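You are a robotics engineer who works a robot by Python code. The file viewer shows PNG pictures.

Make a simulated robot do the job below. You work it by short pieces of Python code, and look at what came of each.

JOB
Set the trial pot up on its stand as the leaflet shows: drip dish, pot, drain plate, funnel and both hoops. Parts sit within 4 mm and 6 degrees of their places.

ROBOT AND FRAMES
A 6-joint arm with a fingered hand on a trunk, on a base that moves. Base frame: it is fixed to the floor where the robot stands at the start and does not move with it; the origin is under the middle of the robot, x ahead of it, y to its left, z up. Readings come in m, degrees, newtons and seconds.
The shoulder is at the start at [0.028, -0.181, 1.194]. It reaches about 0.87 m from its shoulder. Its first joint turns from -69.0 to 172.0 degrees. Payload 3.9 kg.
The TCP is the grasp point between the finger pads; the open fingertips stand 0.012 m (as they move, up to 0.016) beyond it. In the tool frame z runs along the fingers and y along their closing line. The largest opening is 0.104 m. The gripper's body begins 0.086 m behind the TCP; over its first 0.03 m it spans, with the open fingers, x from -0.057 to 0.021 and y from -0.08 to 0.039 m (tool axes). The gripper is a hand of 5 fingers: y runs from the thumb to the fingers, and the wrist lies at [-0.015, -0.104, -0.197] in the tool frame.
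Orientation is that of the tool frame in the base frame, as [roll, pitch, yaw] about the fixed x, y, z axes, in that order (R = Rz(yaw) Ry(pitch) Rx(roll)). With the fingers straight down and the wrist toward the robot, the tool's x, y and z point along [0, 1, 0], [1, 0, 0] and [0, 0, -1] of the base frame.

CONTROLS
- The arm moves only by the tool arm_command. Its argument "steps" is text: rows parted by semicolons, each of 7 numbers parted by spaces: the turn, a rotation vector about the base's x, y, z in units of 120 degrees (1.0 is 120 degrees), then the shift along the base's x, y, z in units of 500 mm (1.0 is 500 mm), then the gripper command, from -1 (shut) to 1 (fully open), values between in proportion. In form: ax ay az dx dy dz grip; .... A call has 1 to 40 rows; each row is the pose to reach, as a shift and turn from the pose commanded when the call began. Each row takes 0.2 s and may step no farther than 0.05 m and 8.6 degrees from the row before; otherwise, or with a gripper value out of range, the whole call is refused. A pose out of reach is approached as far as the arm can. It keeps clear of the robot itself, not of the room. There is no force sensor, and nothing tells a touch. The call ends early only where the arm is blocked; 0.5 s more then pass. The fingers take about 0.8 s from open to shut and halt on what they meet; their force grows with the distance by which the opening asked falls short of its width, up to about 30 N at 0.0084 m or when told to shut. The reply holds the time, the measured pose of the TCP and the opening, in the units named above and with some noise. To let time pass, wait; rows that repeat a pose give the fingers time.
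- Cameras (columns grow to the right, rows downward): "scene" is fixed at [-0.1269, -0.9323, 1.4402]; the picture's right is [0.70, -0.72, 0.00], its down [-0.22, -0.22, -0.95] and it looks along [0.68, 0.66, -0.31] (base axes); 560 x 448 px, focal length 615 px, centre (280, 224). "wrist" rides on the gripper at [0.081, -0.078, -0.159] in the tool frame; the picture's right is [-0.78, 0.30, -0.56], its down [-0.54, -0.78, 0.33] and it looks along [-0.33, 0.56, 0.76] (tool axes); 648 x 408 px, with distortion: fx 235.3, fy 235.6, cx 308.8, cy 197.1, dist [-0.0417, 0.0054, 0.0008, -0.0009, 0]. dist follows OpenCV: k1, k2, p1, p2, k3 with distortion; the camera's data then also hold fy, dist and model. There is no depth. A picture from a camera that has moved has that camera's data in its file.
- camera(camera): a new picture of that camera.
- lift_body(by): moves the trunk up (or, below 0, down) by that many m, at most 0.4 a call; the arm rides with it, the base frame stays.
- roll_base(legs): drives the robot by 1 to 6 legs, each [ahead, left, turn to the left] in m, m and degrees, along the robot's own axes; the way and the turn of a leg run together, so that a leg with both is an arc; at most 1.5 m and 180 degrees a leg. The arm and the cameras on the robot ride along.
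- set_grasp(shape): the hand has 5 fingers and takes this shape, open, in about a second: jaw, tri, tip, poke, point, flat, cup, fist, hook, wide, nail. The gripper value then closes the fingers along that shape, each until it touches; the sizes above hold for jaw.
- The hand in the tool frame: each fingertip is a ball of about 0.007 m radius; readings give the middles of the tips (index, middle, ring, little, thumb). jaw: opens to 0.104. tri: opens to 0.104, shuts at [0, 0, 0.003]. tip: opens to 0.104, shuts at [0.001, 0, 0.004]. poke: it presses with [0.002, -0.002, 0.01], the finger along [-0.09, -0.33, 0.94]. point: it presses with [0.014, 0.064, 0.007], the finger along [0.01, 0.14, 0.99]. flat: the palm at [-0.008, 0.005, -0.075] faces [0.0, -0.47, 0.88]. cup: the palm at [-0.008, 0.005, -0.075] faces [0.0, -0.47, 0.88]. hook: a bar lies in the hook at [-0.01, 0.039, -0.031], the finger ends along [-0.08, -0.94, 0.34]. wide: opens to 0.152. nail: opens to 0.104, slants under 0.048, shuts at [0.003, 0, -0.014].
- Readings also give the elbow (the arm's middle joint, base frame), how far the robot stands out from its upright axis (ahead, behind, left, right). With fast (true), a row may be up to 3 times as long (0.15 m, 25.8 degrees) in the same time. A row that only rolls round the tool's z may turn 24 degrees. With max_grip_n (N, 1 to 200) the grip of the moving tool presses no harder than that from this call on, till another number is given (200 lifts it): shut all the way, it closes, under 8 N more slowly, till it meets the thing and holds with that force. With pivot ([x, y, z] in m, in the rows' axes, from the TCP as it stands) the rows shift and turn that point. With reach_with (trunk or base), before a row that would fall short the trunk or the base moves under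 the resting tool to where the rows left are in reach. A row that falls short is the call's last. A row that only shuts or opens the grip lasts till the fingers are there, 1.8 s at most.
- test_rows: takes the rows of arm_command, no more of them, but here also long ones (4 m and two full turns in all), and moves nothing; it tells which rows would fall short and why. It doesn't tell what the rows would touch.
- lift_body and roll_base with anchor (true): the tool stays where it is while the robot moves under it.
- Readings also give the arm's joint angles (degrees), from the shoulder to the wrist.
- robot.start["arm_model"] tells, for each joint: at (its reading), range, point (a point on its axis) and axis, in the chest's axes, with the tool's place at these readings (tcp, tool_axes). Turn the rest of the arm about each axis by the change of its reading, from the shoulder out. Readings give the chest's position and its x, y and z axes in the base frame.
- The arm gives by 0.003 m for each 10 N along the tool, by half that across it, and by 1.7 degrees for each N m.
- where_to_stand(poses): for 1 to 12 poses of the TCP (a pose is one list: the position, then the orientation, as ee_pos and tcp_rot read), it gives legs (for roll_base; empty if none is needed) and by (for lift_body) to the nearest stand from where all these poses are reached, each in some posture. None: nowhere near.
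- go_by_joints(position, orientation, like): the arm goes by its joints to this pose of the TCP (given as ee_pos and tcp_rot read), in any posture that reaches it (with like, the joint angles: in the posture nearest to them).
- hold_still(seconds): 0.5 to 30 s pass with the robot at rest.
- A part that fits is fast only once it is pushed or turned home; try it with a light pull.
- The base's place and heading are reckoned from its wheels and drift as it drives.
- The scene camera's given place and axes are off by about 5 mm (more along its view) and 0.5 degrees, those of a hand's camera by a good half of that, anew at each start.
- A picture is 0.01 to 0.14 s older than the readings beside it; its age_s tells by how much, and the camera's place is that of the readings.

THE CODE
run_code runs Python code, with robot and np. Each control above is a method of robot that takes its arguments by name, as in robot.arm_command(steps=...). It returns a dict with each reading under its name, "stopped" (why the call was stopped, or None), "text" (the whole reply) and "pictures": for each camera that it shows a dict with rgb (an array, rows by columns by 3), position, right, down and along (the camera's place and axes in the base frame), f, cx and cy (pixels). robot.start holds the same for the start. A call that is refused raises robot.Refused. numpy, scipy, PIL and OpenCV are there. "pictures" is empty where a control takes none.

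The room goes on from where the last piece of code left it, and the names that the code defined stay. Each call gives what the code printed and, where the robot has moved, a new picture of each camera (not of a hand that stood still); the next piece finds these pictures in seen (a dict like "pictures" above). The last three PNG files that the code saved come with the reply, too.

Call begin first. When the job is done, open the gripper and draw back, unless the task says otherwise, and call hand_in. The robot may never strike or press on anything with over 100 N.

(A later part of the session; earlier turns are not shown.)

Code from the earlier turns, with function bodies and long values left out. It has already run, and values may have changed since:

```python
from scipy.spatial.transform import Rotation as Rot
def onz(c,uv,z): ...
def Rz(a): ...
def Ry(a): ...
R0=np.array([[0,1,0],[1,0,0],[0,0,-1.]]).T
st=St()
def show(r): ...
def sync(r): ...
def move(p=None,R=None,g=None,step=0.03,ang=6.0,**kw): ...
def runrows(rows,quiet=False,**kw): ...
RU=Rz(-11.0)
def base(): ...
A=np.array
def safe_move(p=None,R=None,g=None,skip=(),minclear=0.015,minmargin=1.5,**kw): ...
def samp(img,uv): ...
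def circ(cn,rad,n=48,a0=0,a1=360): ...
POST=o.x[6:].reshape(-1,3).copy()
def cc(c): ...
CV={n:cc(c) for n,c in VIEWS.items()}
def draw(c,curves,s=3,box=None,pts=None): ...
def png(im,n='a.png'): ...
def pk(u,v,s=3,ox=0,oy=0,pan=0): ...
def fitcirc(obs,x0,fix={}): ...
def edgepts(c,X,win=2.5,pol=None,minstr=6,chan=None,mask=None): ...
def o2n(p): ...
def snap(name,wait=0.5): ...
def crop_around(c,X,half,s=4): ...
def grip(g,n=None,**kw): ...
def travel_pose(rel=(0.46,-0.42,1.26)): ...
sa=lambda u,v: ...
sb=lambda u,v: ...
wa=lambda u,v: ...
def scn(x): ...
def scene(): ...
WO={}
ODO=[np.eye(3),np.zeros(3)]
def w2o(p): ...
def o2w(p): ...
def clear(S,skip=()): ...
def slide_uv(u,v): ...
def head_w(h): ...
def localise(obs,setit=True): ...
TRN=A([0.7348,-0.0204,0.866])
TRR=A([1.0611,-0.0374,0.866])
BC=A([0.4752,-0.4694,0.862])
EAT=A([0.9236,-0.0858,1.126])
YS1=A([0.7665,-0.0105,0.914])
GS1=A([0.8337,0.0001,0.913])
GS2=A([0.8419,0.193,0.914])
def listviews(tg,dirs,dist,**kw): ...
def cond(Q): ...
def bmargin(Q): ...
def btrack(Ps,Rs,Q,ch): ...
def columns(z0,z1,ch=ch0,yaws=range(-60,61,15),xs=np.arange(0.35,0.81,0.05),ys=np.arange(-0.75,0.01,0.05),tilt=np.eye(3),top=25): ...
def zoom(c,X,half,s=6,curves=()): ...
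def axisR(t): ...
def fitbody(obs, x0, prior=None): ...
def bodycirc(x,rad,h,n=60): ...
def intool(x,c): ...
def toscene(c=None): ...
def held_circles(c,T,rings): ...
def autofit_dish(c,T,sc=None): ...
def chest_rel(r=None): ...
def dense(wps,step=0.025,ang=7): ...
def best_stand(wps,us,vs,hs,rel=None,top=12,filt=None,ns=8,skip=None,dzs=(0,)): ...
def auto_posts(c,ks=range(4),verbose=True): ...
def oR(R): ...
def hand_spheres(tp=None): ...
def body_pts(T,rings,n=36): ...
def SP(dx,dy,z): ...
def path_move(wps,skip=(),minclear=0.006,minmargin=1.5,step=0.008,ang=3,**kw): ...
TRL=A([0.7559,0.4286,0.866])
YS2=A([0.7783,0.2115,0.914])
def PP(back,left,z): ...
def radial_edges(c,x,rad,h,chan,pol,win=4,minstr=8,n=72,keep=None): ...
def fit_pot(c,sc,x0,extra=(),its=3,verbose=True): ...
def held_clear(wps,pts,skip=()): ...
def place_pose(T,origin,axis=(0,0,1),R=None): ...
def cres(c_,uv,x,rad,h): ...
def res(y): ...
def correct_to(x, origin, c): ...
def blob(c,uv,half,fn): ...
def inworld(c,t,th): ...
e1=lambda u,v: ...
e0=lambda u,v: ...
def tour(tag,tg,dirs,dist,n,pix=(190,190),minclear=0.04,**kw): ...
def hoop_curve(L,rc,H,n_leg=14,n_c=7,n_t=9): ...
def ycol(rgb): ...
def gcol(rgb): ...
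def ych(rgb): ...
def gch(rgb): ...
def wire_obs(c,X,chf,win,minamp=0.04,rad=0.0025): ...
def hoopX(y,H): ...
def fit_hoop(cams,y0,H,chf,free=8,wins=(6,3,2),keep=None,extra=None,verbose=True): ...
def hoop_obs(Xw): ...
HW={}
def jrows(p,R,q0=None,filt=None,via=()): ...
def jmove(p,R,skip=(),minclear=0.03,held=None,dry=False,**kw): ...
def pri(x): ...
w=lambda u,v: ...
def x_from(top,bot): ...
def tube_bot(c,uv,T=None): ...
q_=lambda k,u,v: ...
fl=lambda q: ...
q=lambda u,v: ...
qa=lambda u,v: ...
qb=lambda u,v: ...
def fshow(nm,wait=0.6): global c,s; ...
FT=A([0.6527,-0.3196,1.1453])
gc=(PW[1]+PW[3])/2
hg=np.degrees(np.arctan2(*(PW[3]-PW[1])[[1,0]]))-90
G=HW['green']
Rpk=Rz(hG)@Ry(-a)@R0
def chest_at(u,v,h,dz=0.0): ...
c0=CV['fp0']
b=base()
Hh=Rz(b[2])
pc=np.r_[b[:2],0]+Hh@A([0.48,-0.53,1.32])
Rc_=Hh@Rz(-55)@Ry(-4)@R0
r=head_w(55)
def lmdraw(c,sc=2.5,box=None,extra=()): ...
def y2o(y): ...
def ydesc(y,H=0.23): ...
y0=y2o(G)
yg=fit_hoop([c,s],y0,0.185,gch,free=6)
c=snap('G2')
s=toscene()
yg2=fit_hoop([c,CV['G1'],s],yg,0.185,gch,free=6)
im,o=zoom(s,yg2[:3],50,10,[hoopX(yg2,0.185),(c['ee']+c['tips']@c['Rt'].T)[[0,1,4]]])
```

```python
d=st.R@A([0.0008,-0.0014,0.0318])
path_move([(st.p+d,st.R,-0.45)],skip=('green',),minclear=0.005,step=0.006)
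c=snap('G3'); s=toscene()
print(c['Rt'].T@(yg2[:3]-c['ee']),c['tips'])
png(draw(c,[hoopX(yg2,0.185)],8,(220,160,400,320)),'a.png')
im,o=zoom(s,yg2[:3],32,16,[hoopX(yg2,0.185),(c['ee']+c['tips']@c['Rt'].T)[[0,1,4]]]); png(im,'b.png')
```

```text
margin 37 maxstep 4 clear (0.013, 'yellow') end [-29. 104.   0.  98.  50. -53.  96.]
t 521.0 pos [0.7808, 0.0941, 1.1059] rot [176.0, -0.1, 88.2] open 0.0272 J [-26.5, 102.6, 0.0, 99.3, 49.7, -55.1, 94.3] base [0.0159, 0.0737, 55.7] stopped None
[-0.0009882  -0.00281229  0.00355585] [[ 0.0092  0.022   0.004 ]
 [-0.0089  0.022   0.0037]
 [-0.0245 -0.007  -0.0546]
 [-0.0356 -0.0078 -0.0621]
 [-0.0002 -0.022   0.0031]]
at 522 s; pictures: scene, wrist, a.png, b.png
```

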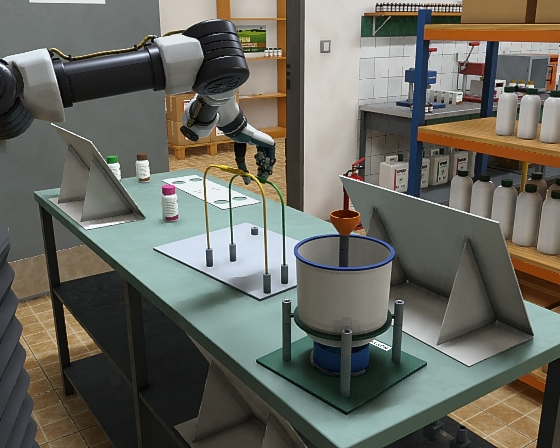

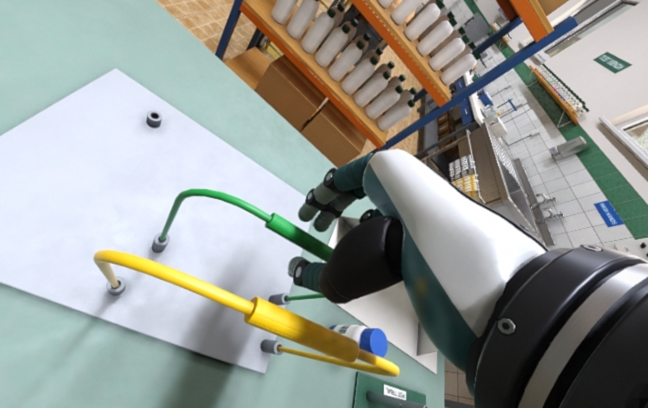

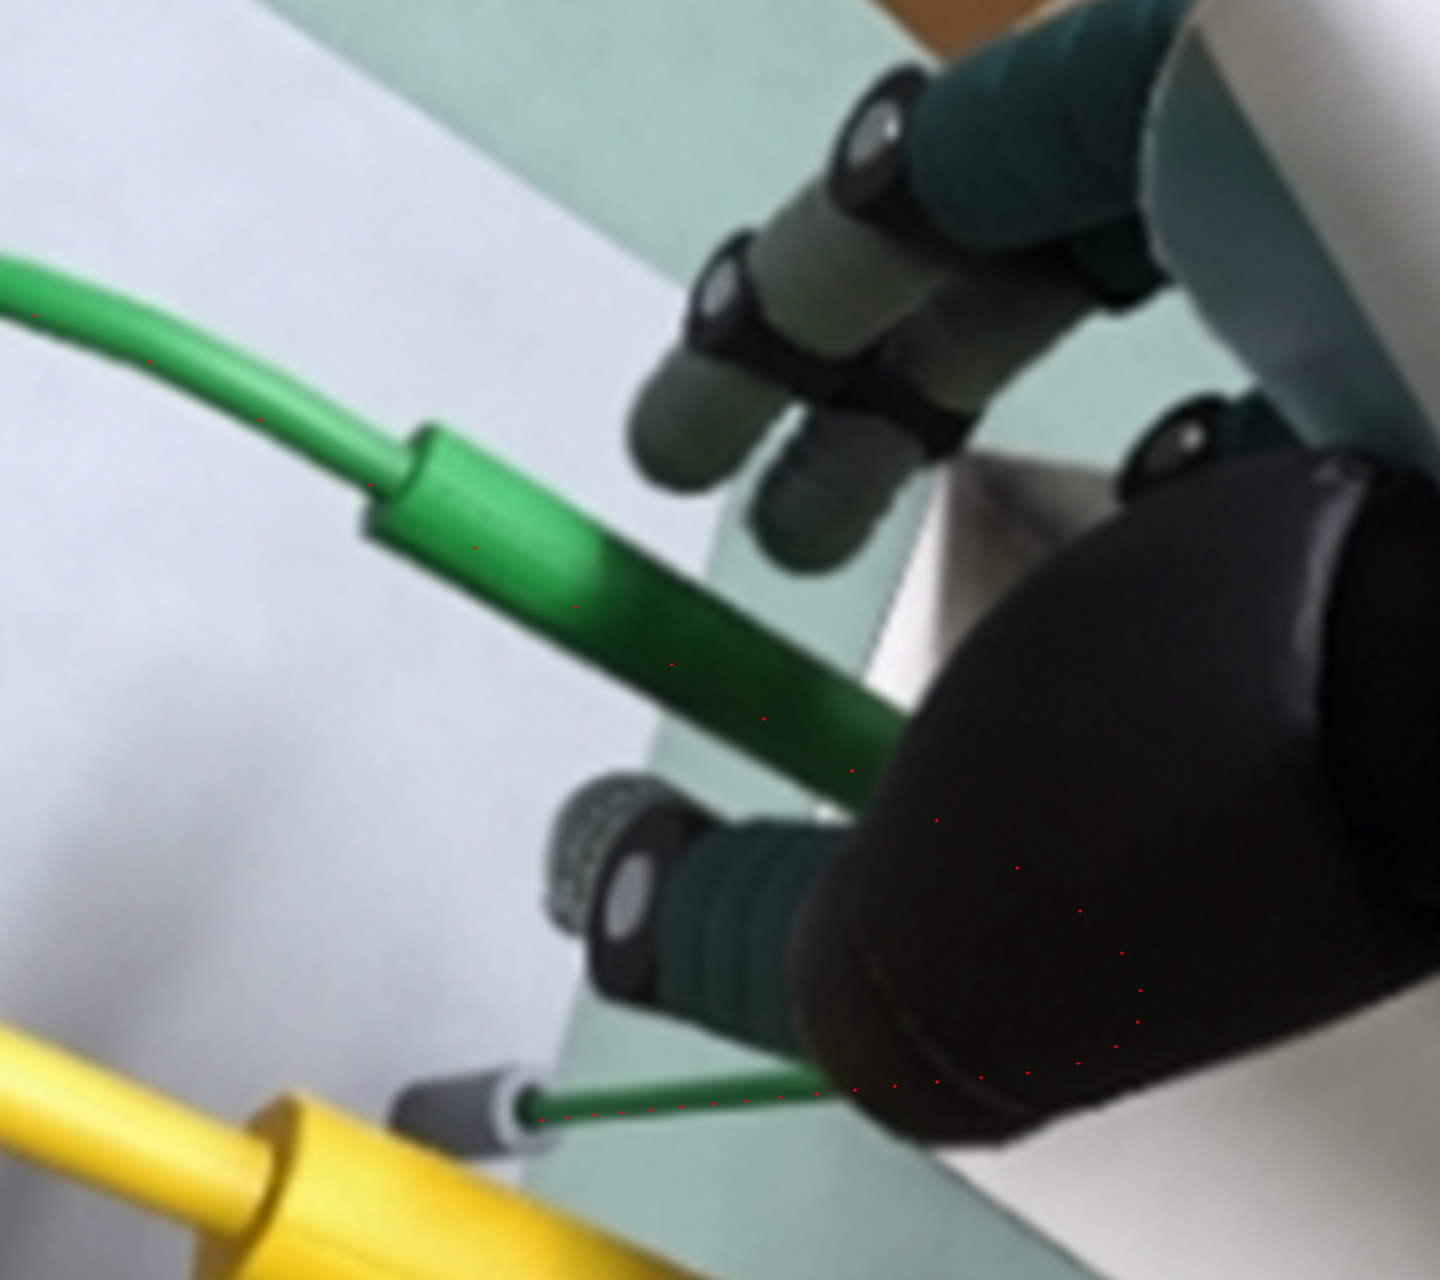

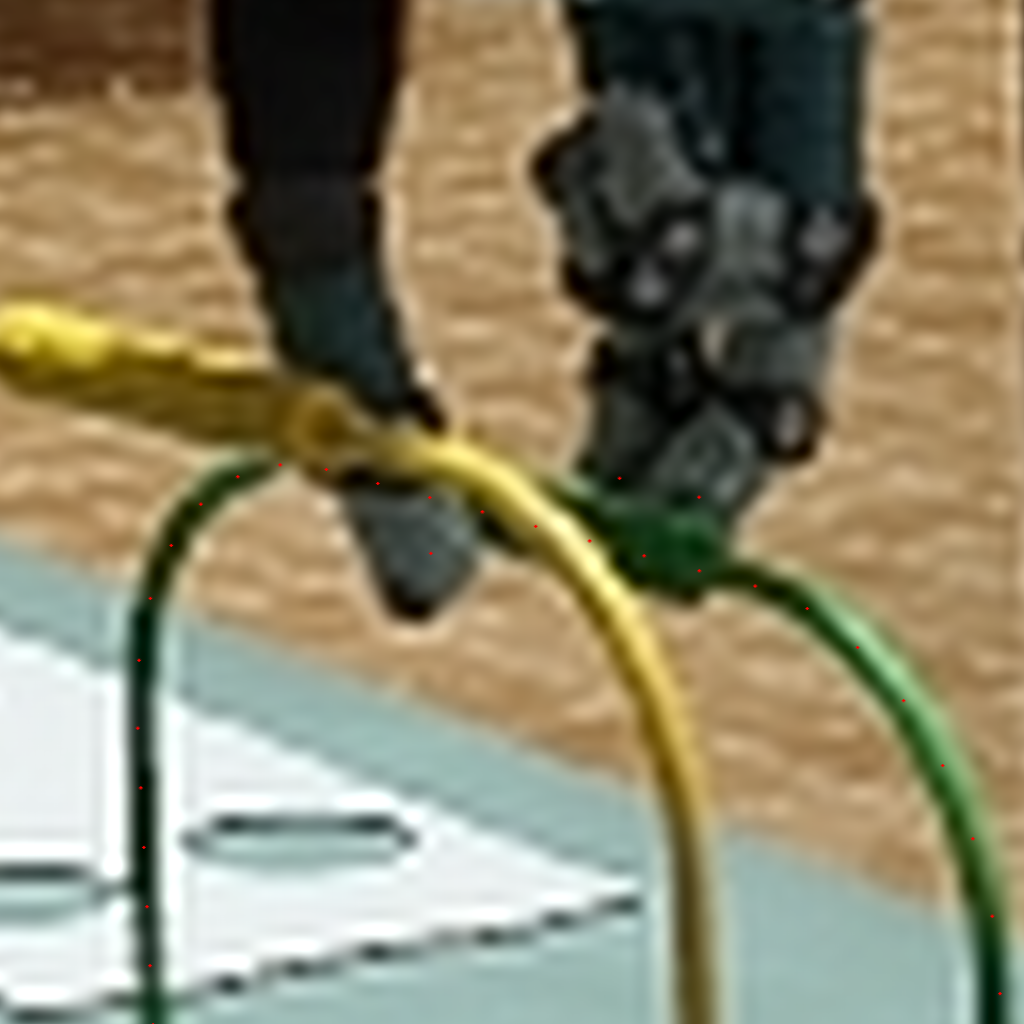

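```python
move(st.p+A([0.0005,0,-0.001]),step=0.005)
runrows([(st.p,st.R,g) for g in (-0.55,-0.62,-0.69,-0.76,-0.83,-0.89,-0.89,-0.89)])
c=snap('G4'); s=toscene()
yg3=fit_hoop([c,s],yg2,0.185,gch,free=6); ydesc(yg3)
print(c['Rt'].T@(yg3[:3]-c['ee']),c['tips'])
png(draw(c,[hoopX(yg3,0.185)],5,(120,150,400,330)),'a.png')
im,o=zoom(s,yg2[:3],32,16); png(im,'b.png')
```

```text
t 521.9 pos [0.7792, 0.093, 1.1052] rot [176.0, -0.1, 88.2] open 0.0272 J [-26.6, 102.5, 0.0, 99.3, 49.6, -55.1, 94.4] base [0.0159, 0.0737, 55.7] stopped None
t 524.9 pos [0.7786, 0.0938, 1.1052] rot [176.0, -0.1, 88.2] open 0.0114 J [-26.7, 102.5, 0.0, 99.2, 49.5, -55.0, 94.4] base [0.0159, 0.0736, 55.7] stopped None
n [39, 43] med 0.1
mid [0.7803 0.0941 1.1031] hd -2.18 inplane -0.35 outplane 1.00 L 0.1976
[0.00015377 0.00176526 0.00213986] [[ 0.0077  0.0123  0.0036]
 [-0.0079  0.0125  0.0028]
 [-0.025  -0.0048 -0.0666]
 [-0.0375 -0.0062 -0.0707]
 [ 0.0002 -0.0093  0.0016]]
at 525 s; pictures: scene, wrist, a.png, b.png
```

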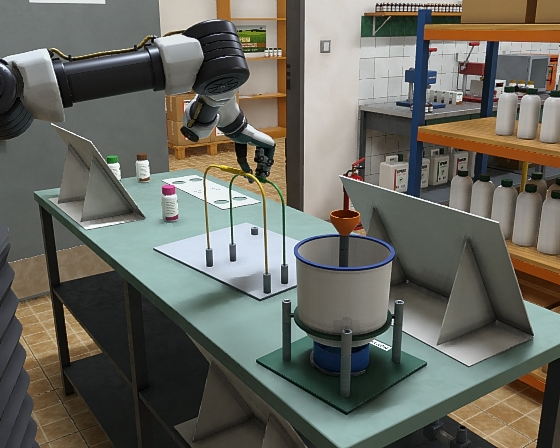

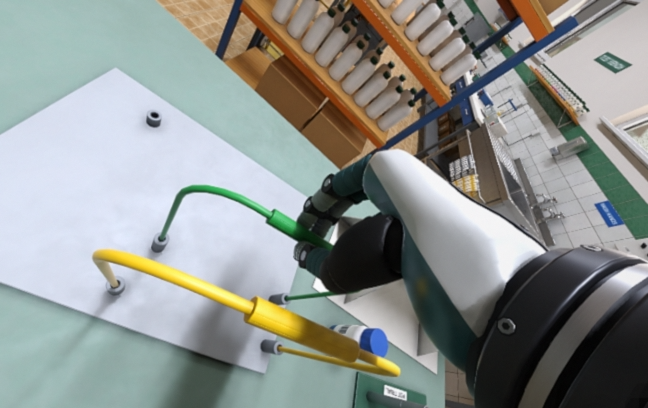

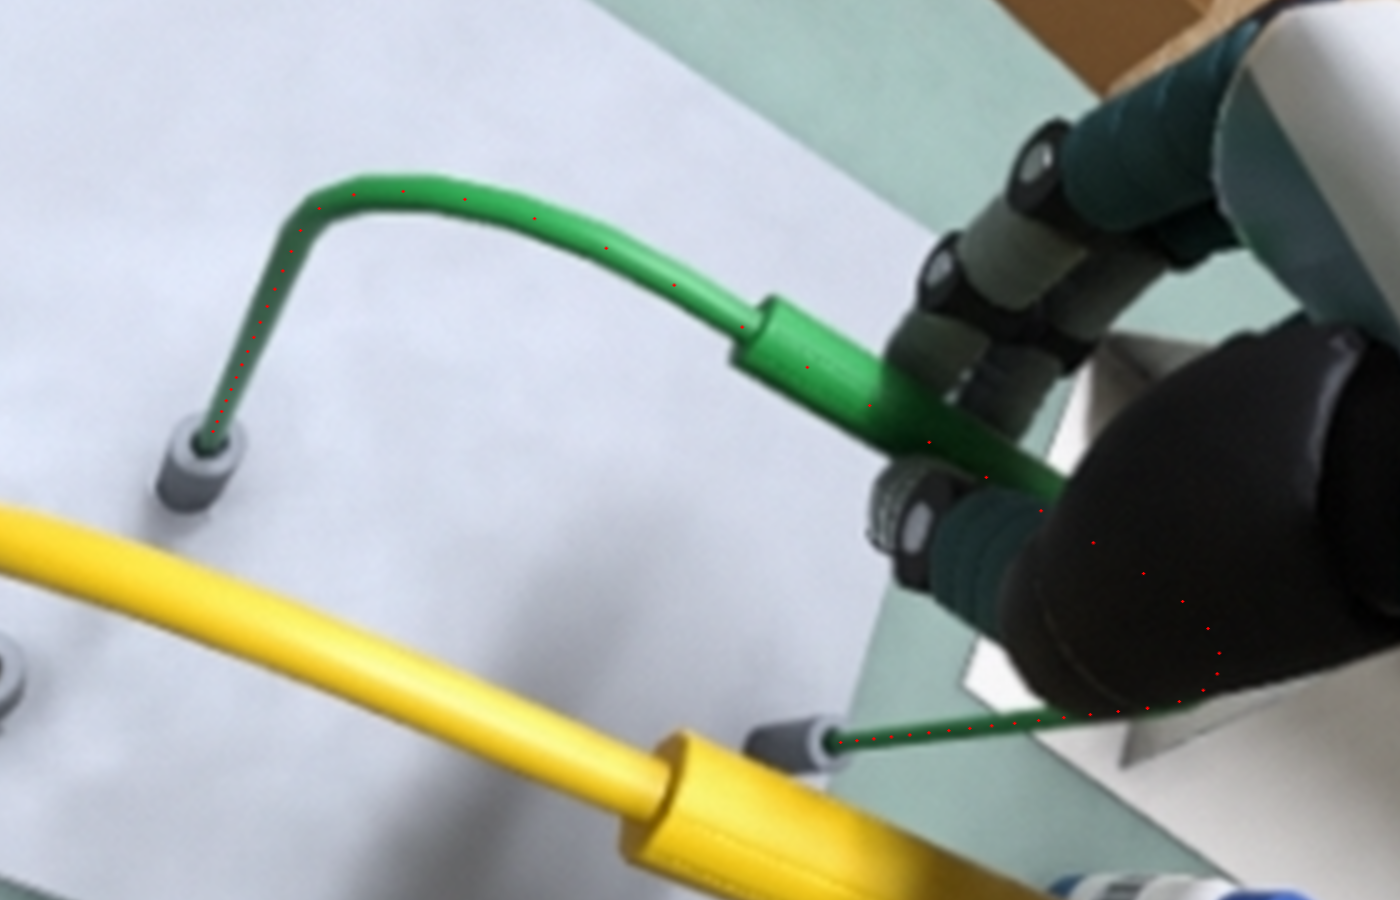

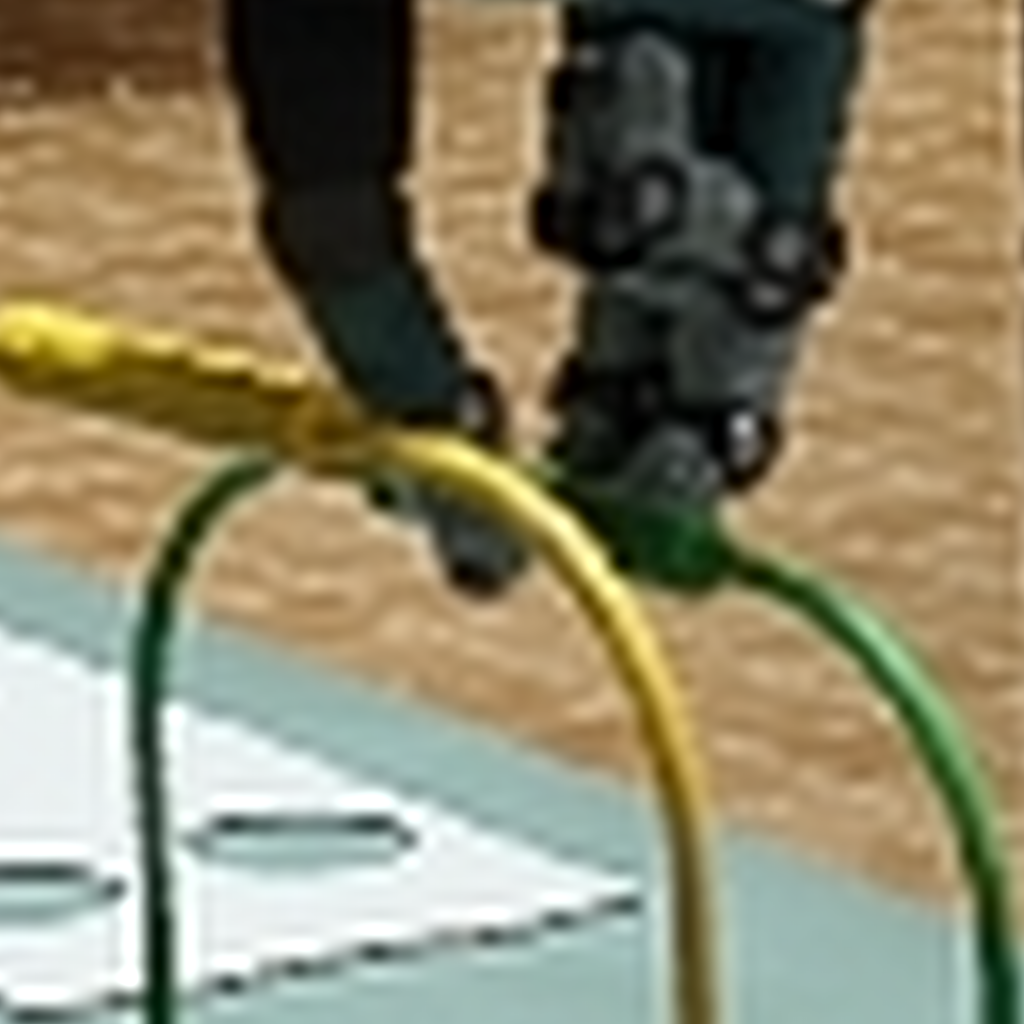

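```python
move(st.p+A([-0.0005,0,0.06]),step=0.005)
c=snap('G5',1.0); s=toscene()
y=yg3.copy(); y[2]+=0.06
yg4=fit_hoop([c,s],y,0.225,gch,free=6,wins=(8,4,2)); ydesc(yg4)
print(c['Rt'].T@(yg4[:3]-c['ee']),c['tips'],st.last['opening'])
png(draw(c,[hoopX(yg4,0.225)],5,(100,150,400,350)),'a.png')
png(draw(s,[hoopX(yg4,0.225)],7,(180,130,330,300)),'b.png')
```

```text
t 528.3 pos [0.7784, 0.0935, 1.1644] rot [176.1, -0.1, 88.0] open 0.0115 J [-14.8, 101.0, 0.0, 100.7, 54.8, -63.7, 85.2] base [0.0159, 0.0737, 55.7] stopped None
n [43, 46] med 0.05
mid [0.7799 0.0931 1.1626] hd -4.35 inplane 0.39 outplane 0.89 L 0.1976
[-0.0003078   0.00130331  0.00159925] [[ 0.0077  0.0123  0.0036]
 [-0.0086  0.012   0.0035]
 [-0.025  -0.0048 -0.0666]
 [-0.0375 -0.0062 -0.0707]
 [ 0.0002 -0.0093  0.0016]] 0.0115
at 529 s; pictures: scene, wrist, a.png, b.png
```

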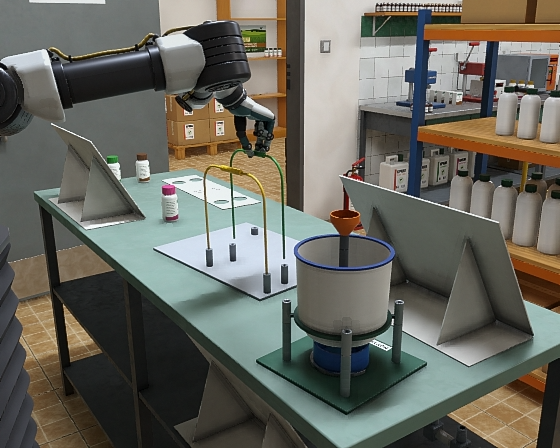

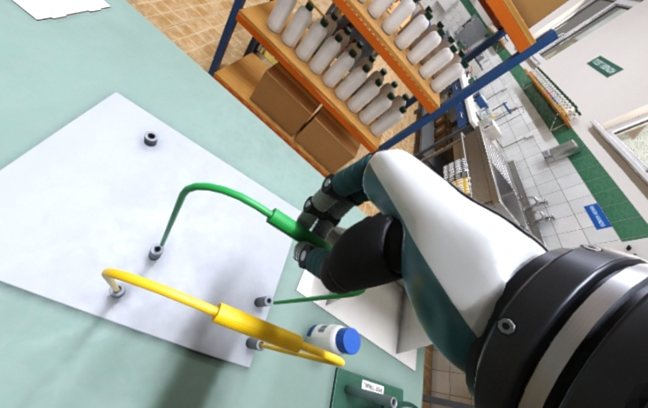

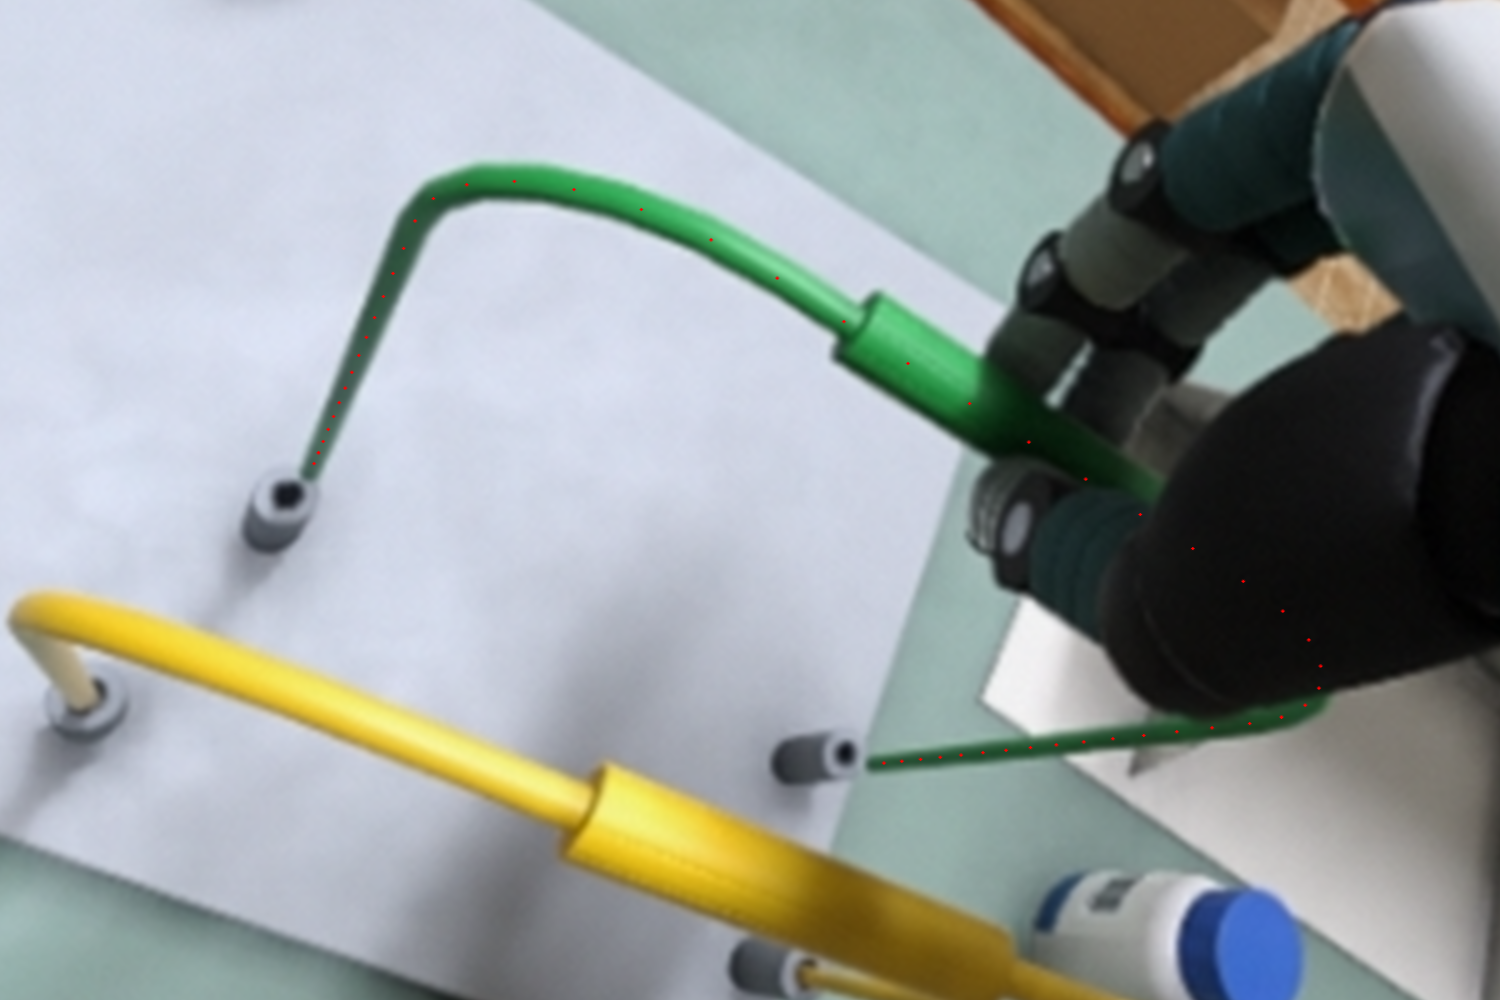

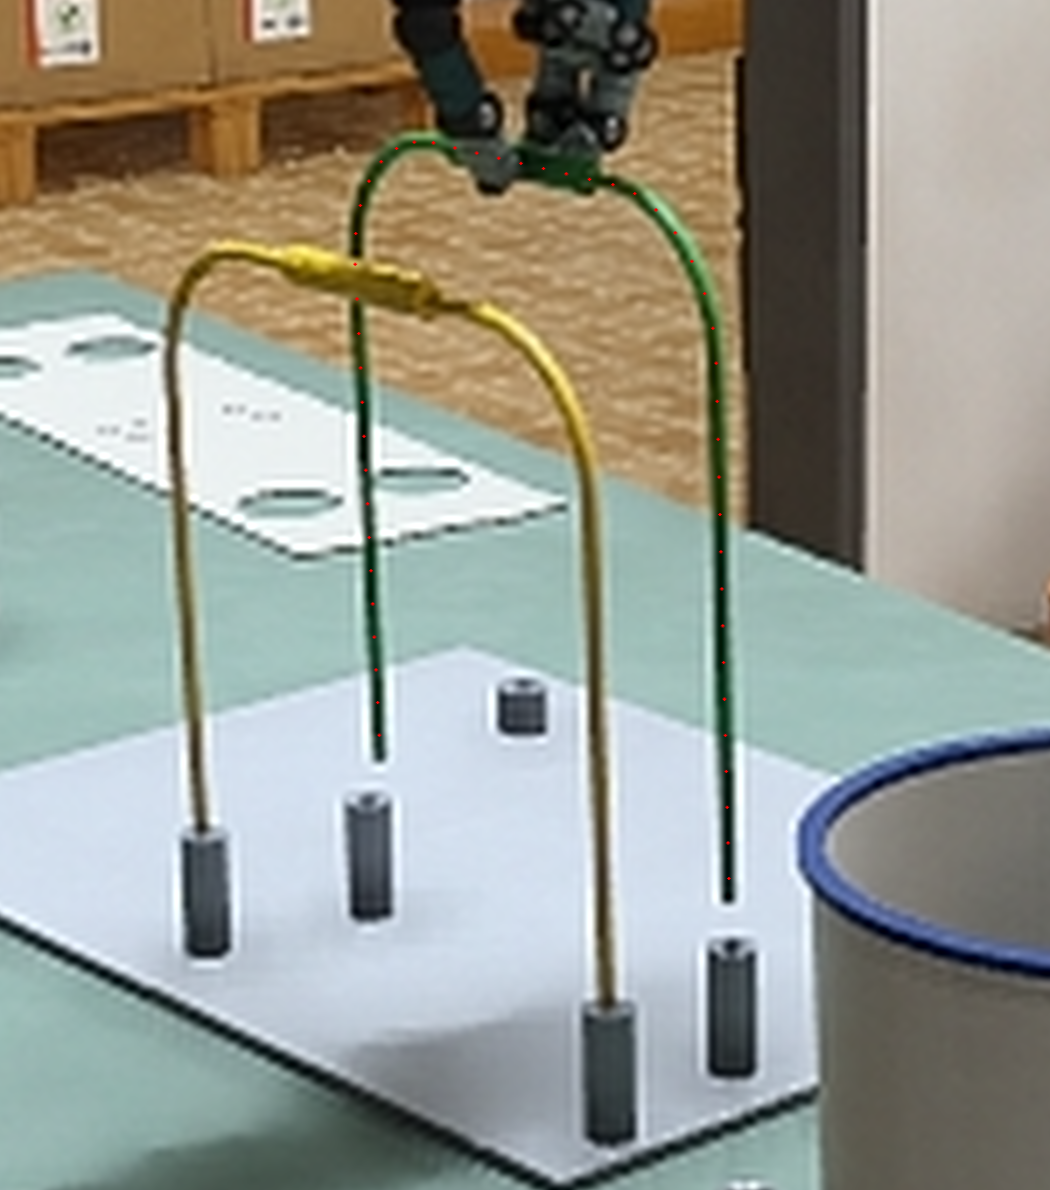

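```python
HG=0.2335
def y_in_tool(y,c): return c['Rt'].T@(y[:3]-c['ee']),c['Rt'].T@Rot.from_rotvec(y[3:6]).as_matrix(),y[6],y[7]
def y_from_tool(T,p,R): return np.r_[p+R@T[0],Rot.from_matrix(R@T[1]).as_rotvec(),T[2],T[3]]
def tool_for(T,mid,hd):
    R=Rz(hd+90)@T[1].T; return A(mid)-R@T[0],R
Tg=y_in_tool(yg4,c); WO.pop('green'); HW0=dict(HW); HW.pop('green')
pts=Tg[0]+hoop_curve(Tg[2],Tg[3],HG)@Tg[1].T
b=base(); Hh=Rz(b[2])
pc,Rc_=tool_for(Tg,np.r_[b[:2],0]+Hh@A([0.499,-0.481,1.40]),b[2]-12.3)
wps=[(A([st.p[0],st.p[1],1.40]),st.R),(pc,Rc_)]
print(held_clear(wps,pts))
path_move(wps,minclear=0.02,step=0.015,ang=3)
c=snap('G6',0.8)
y=fit_hoop([c],y_from_tool(Tg,c['ee'],c['Rt']),HG-0.005,gch,free=6); ydesc(y); ydesc(y_from_tool(Tg,c['ee'],c['Rt']))
```

```text
(0.053, 'yellow')
margin 6 maxstep 7 clear (0.059, 'yellow') end [ -9. 141.   0.  88. 134. -44.  13.]
t 536.6 pos [0.6934, 0.2134, 1.403] rot [176.7, -0.4, 135.6] open 0.0115 J [-7.2, 141.2, 0.0, 89.3, 132.5, -43.7, 14.0] base [0.0159, 0.0737, 55.7] stopped None
n [38] med 0.08
mid [0.6935 0.2128 1.4043] hd 46.62 inplane 0.45 outplane 1.46 L 0.1976
mid [0.6947 0.2139 1.4014] hd 43.26 inplane 0.12 outplane 0.18 L 0.1976
at 537 s; pictures: scene, wrist
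```

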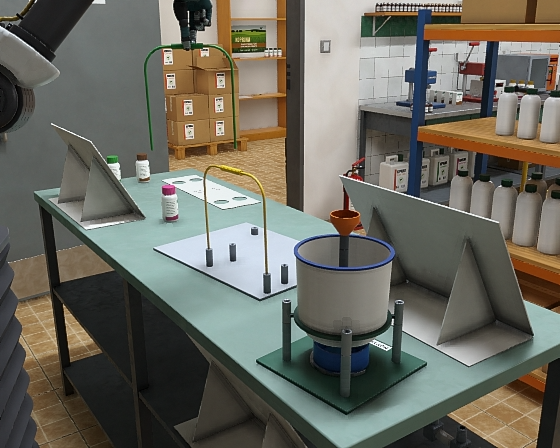

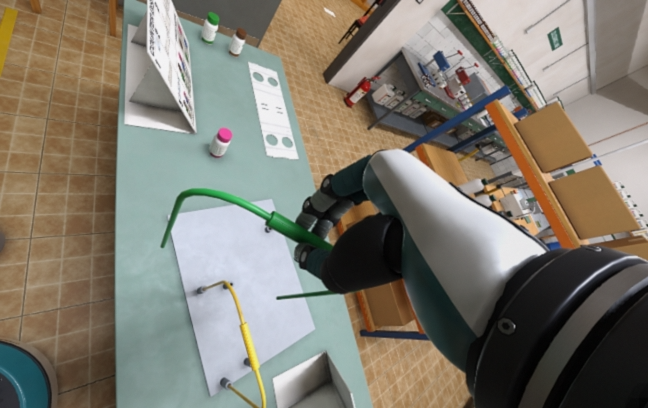

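```python
def meas(nm,chf,H,T,wait=0.6,use_s=True,verbose=False):
    global c,s
    c=snap(nm,wait); s=toscene()
    y=fit_hoop([c,s] if use_s else [c],y_from_tool(T,c['ee'],c['Rt']),H-0.005,chf,free=6,wins=(8,4,2),verbose=verbose); ydesc(y)
    return y,y_in_tool(y,c)
for i in range(5):
    y,Tg=meas('G7',gch,HG,Tg,use_s=False); print('   ',Tg[0].round(4),c['tips'][[0,1,4]].ravel(),st.last['opening'])
png(draw(c,[hoopX(y,HG)],5,(100,150,400,350)),'a.png')
```

```text
mid [0.694  0.2124 1.4043] hd 45.28 inplane 0.71 outplane 2.31 L 0.1976
    [-0.0007 -0.0001 -0.0015] [ 0.0079  0.0121  0.0028 -0.0092  0.0117  0.0026 -0.0003 -0.0095  0.0017] 0.0111
mid [0.6939 0.2125 1.4043] hd 45.11 inplane 0.71 outplane 2.40 L 0.1976
    [-0.0006 -0.0001 -0.0014] [ 0.0079  0.0121  0.0028 -0.0092  0.0117  0.0026 -0.0003 -0.0095  0.0017] 0.0111
mid [0.694  0.2126 1.4041] hd 45.08 inplane 0.70 outplane 2.40 L 0.1976
    [-0.0006 -0.     -0.0012] [ 0.0079  0.0121  0.0028 -0.0092  0.0117  0.0026 -0.0003 -0.0095  0.0017] 0.0111
mid [0.694  0.2126 1.4042] hd 45.11 inplane 0.70 outplane 2.39 L 0.1976
    [-0.0006 -0.0001 -0.0013] [ 0.0079  0.0121  0.0028 -0.0092  0.0117  0.0026 -0.0003 -0.0095  0.0017] 0.0111
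mid [0.6939 0.2125 1.4042] hd 45.11 inplane 0.70 outplane 2.41 L 0.1976
    [-0.0006 -0.0001 -0.0013] [ 0.0079  0.0121  0.0028 -0.0092  0.0117  0.0026 -0.0003 -0.0095  0.0017] 0.0111
at 540 s; pictures: scene, wrist, a.png
```

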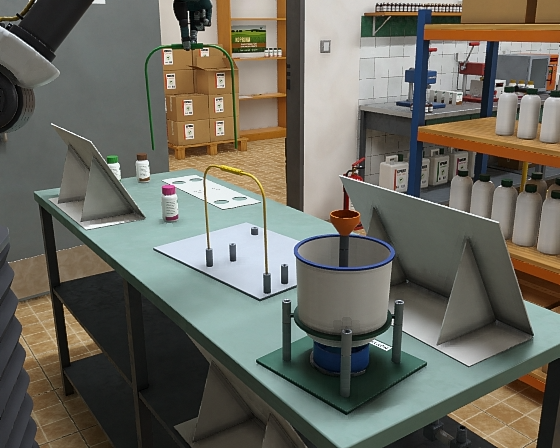

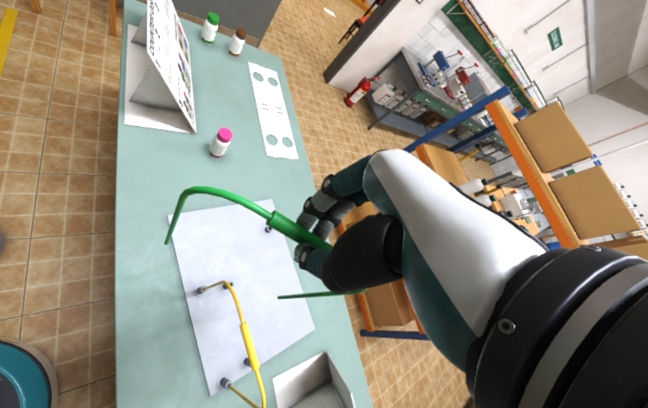

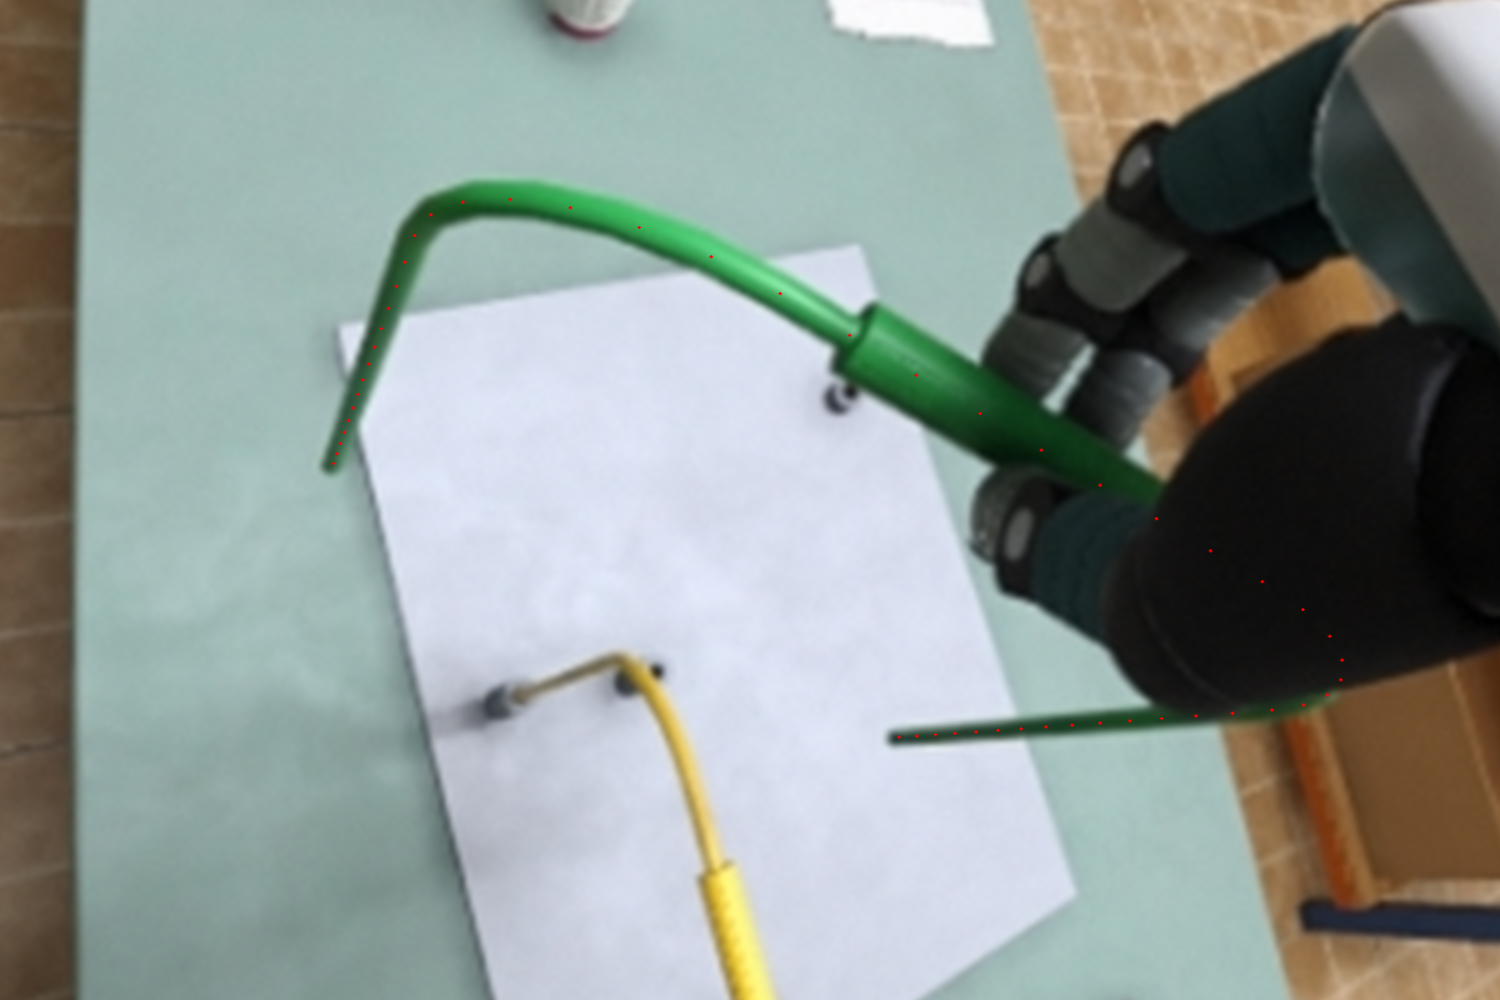

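```python
r=slide_uv(0.06,-0.45)
y,Tg=meas('G8',gch,HG,Tg,wait=1.0,use_s=False); print('   ',Tg[0].round(4),c['tips'][[0,1,4]].ravel(),st.last['opening'])
cur=[hoopX(y,HG)]+[w2o(circ(POST[k],0.0064,12)) for k in range(4)]+[w2o(circ(FT,0.025,24)),w2o(circ([0.6532,-0.3202,1.082],0.0855))]
png(draw(c,cur,5,(100,170,400,400)),'a.png')
```

```text
t 545.1 pos [0.6048, -0.3351, 1.4017] rot [176.9, -0.5, 135.6] open 0.0116 J [-7.2, 141.0, 0.0, 89.3, 132.3, -43.8, 14.0] base [-0.0688, -0.4724, 55.6] stopped None
mid [ 0.6053 -0.3339  1.4017] hd 45.37 inplane 0.87 outplane 2.73 L 0.1976
    [ 0.0004 -0.0008  0.0004] [ 0.0076  0.0122  0.0031 -0.0082  0.0119  0.0034 -0.0003 -0.0095  0.0017] 0.0116
at 546 s; pictures: scene, wrist, a.png
```

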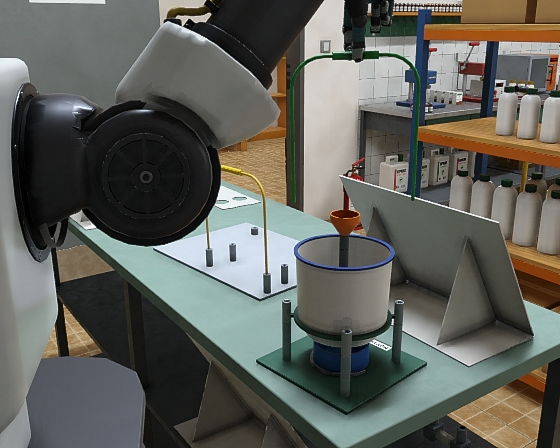

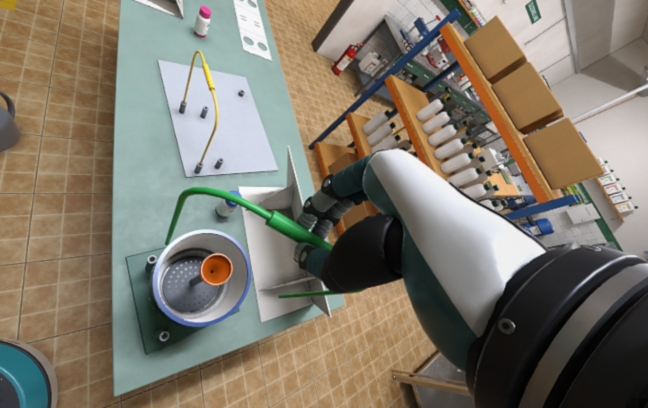

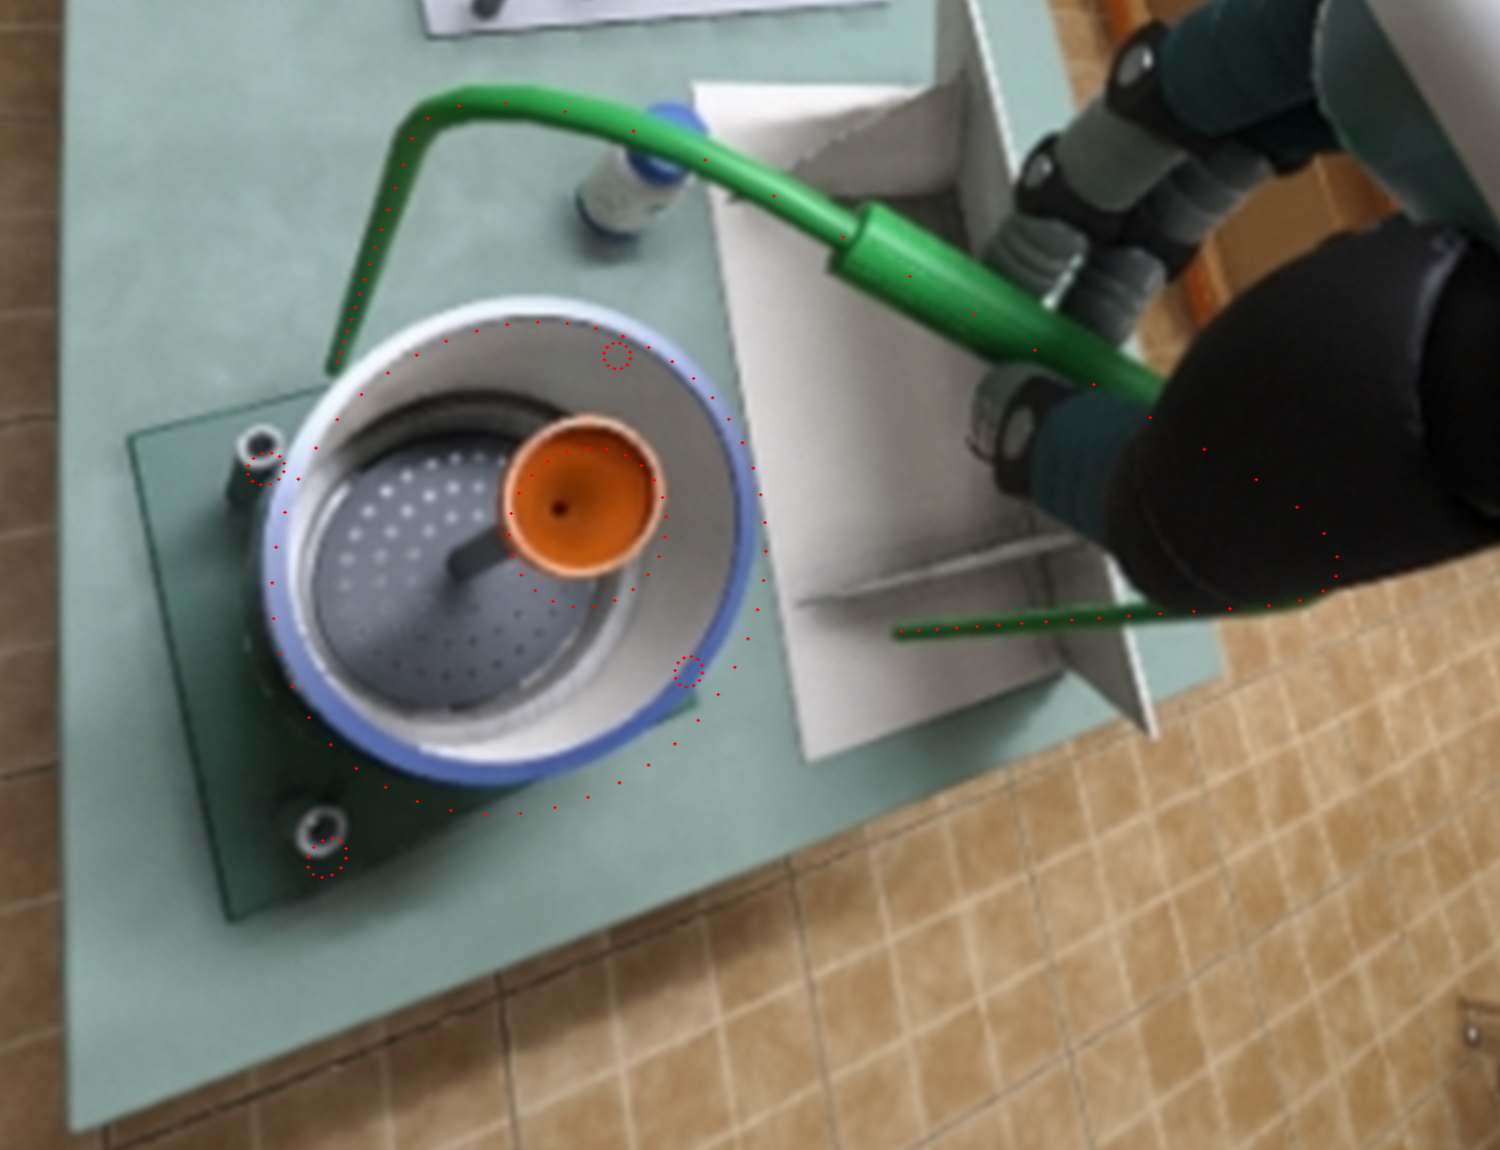

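```python
q=lambda u,v:pk(u,v,5,100,170)
localise([(c,POST[3],q(261,446)),(c,POST[0],q(321,831)),(c,FT,q(584,497)),(c,BC,q(70,1135)),(c,TRN,q(428,37))])
s=toscene()
y=fit_hoop([c,s],y,HG-0.005,gch,free=6,wins=(6,3,2)); ydesc(y); Tg=y_in_tool(y,c)
def hoop_goal(y,ctr,hd,ztip,H):
    # rigid correction of the commanded pose so that the hoop stands plumb over ctr with its tips at ztip
    Rd=Rz(hd+90)@Rot.from_rotvec(y[3:6]).as_matrix().T
    return np.r_[ctr[:2],ztip+H]+Rd@(st.p-y[:3]),Rd@st.R
odh=lambda:np.degrees(np.arctan2(ODO[0][1,0],ODO[0][0,0]))
p,R=hoop_goal(y,w2o(gc),hg+odh(),1.10,HG)
pts=Tg[0]+hoop_curve(Tg[2],Tg[3],HG)@Tg[1].T
wps=[(A([p[0],p[1],st.p[2]-0.01]),R),(p,R)]
print(held_clear(wps,pts))
path_move(wps,minclear=0.02,step=0.008,ang=1.5)
y,Tg=meas('G9',gch,HG,Tg,wait=1.5); print(w2o(gc),hg+odh())
def standcur(): return [w2o(circ(POST[k],0.0064,12)) for k in range(4)]+[w2o(circ(FT,0.025,24)),w2o(circ([0.6532,-0.3202,1.082],0.0855))]
png(draw(c,[hoopX(y,HG)]+standcur(),5,(100,170,400,400)),'a.png')
png(draw(s,[hoopX(y,HG)]+standcur(),5,(260,70,440,350)),'b.png')
```

```text
odo [-0.0548 -0.0148  0.0004] 1.42 res [-0.6  0.3 -0.2  0.6 -0.7  0.2  1.  -0.8  1.4 -0.7  0.2]
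n [39, 47] med 0.21
mid [ 0.6051 -0.3334  1.4001] hd 44.89 inplane 0.79 outplane 2.96 L 0.1976
(0.021, 'pot')
margin 3 maxstep 4 clear (0.178, 'funnel') end [-13. 138.   0.  93. 126. -38.  20.]
t 548.7 pos [0.6066, -0.3184, 1.3345] rot [179.8, -1.3, 134.7] open 0.0116 J [-12.9, 138.7, 0.0, 93.5, 126.6, -38.4, 20.4] base [-0.0688, -0.4724, 55.6] stopped None
mid [ 0.6066 -0.3175  1.3331] hd 44.03 inplane 0.04 outplane 0.01 L 0.1976
[ 0.60576849 -0.31845307  0.98606796] 44.12820560840492
at 550 s; pictures: scene, wrist, a.png, b.png
```

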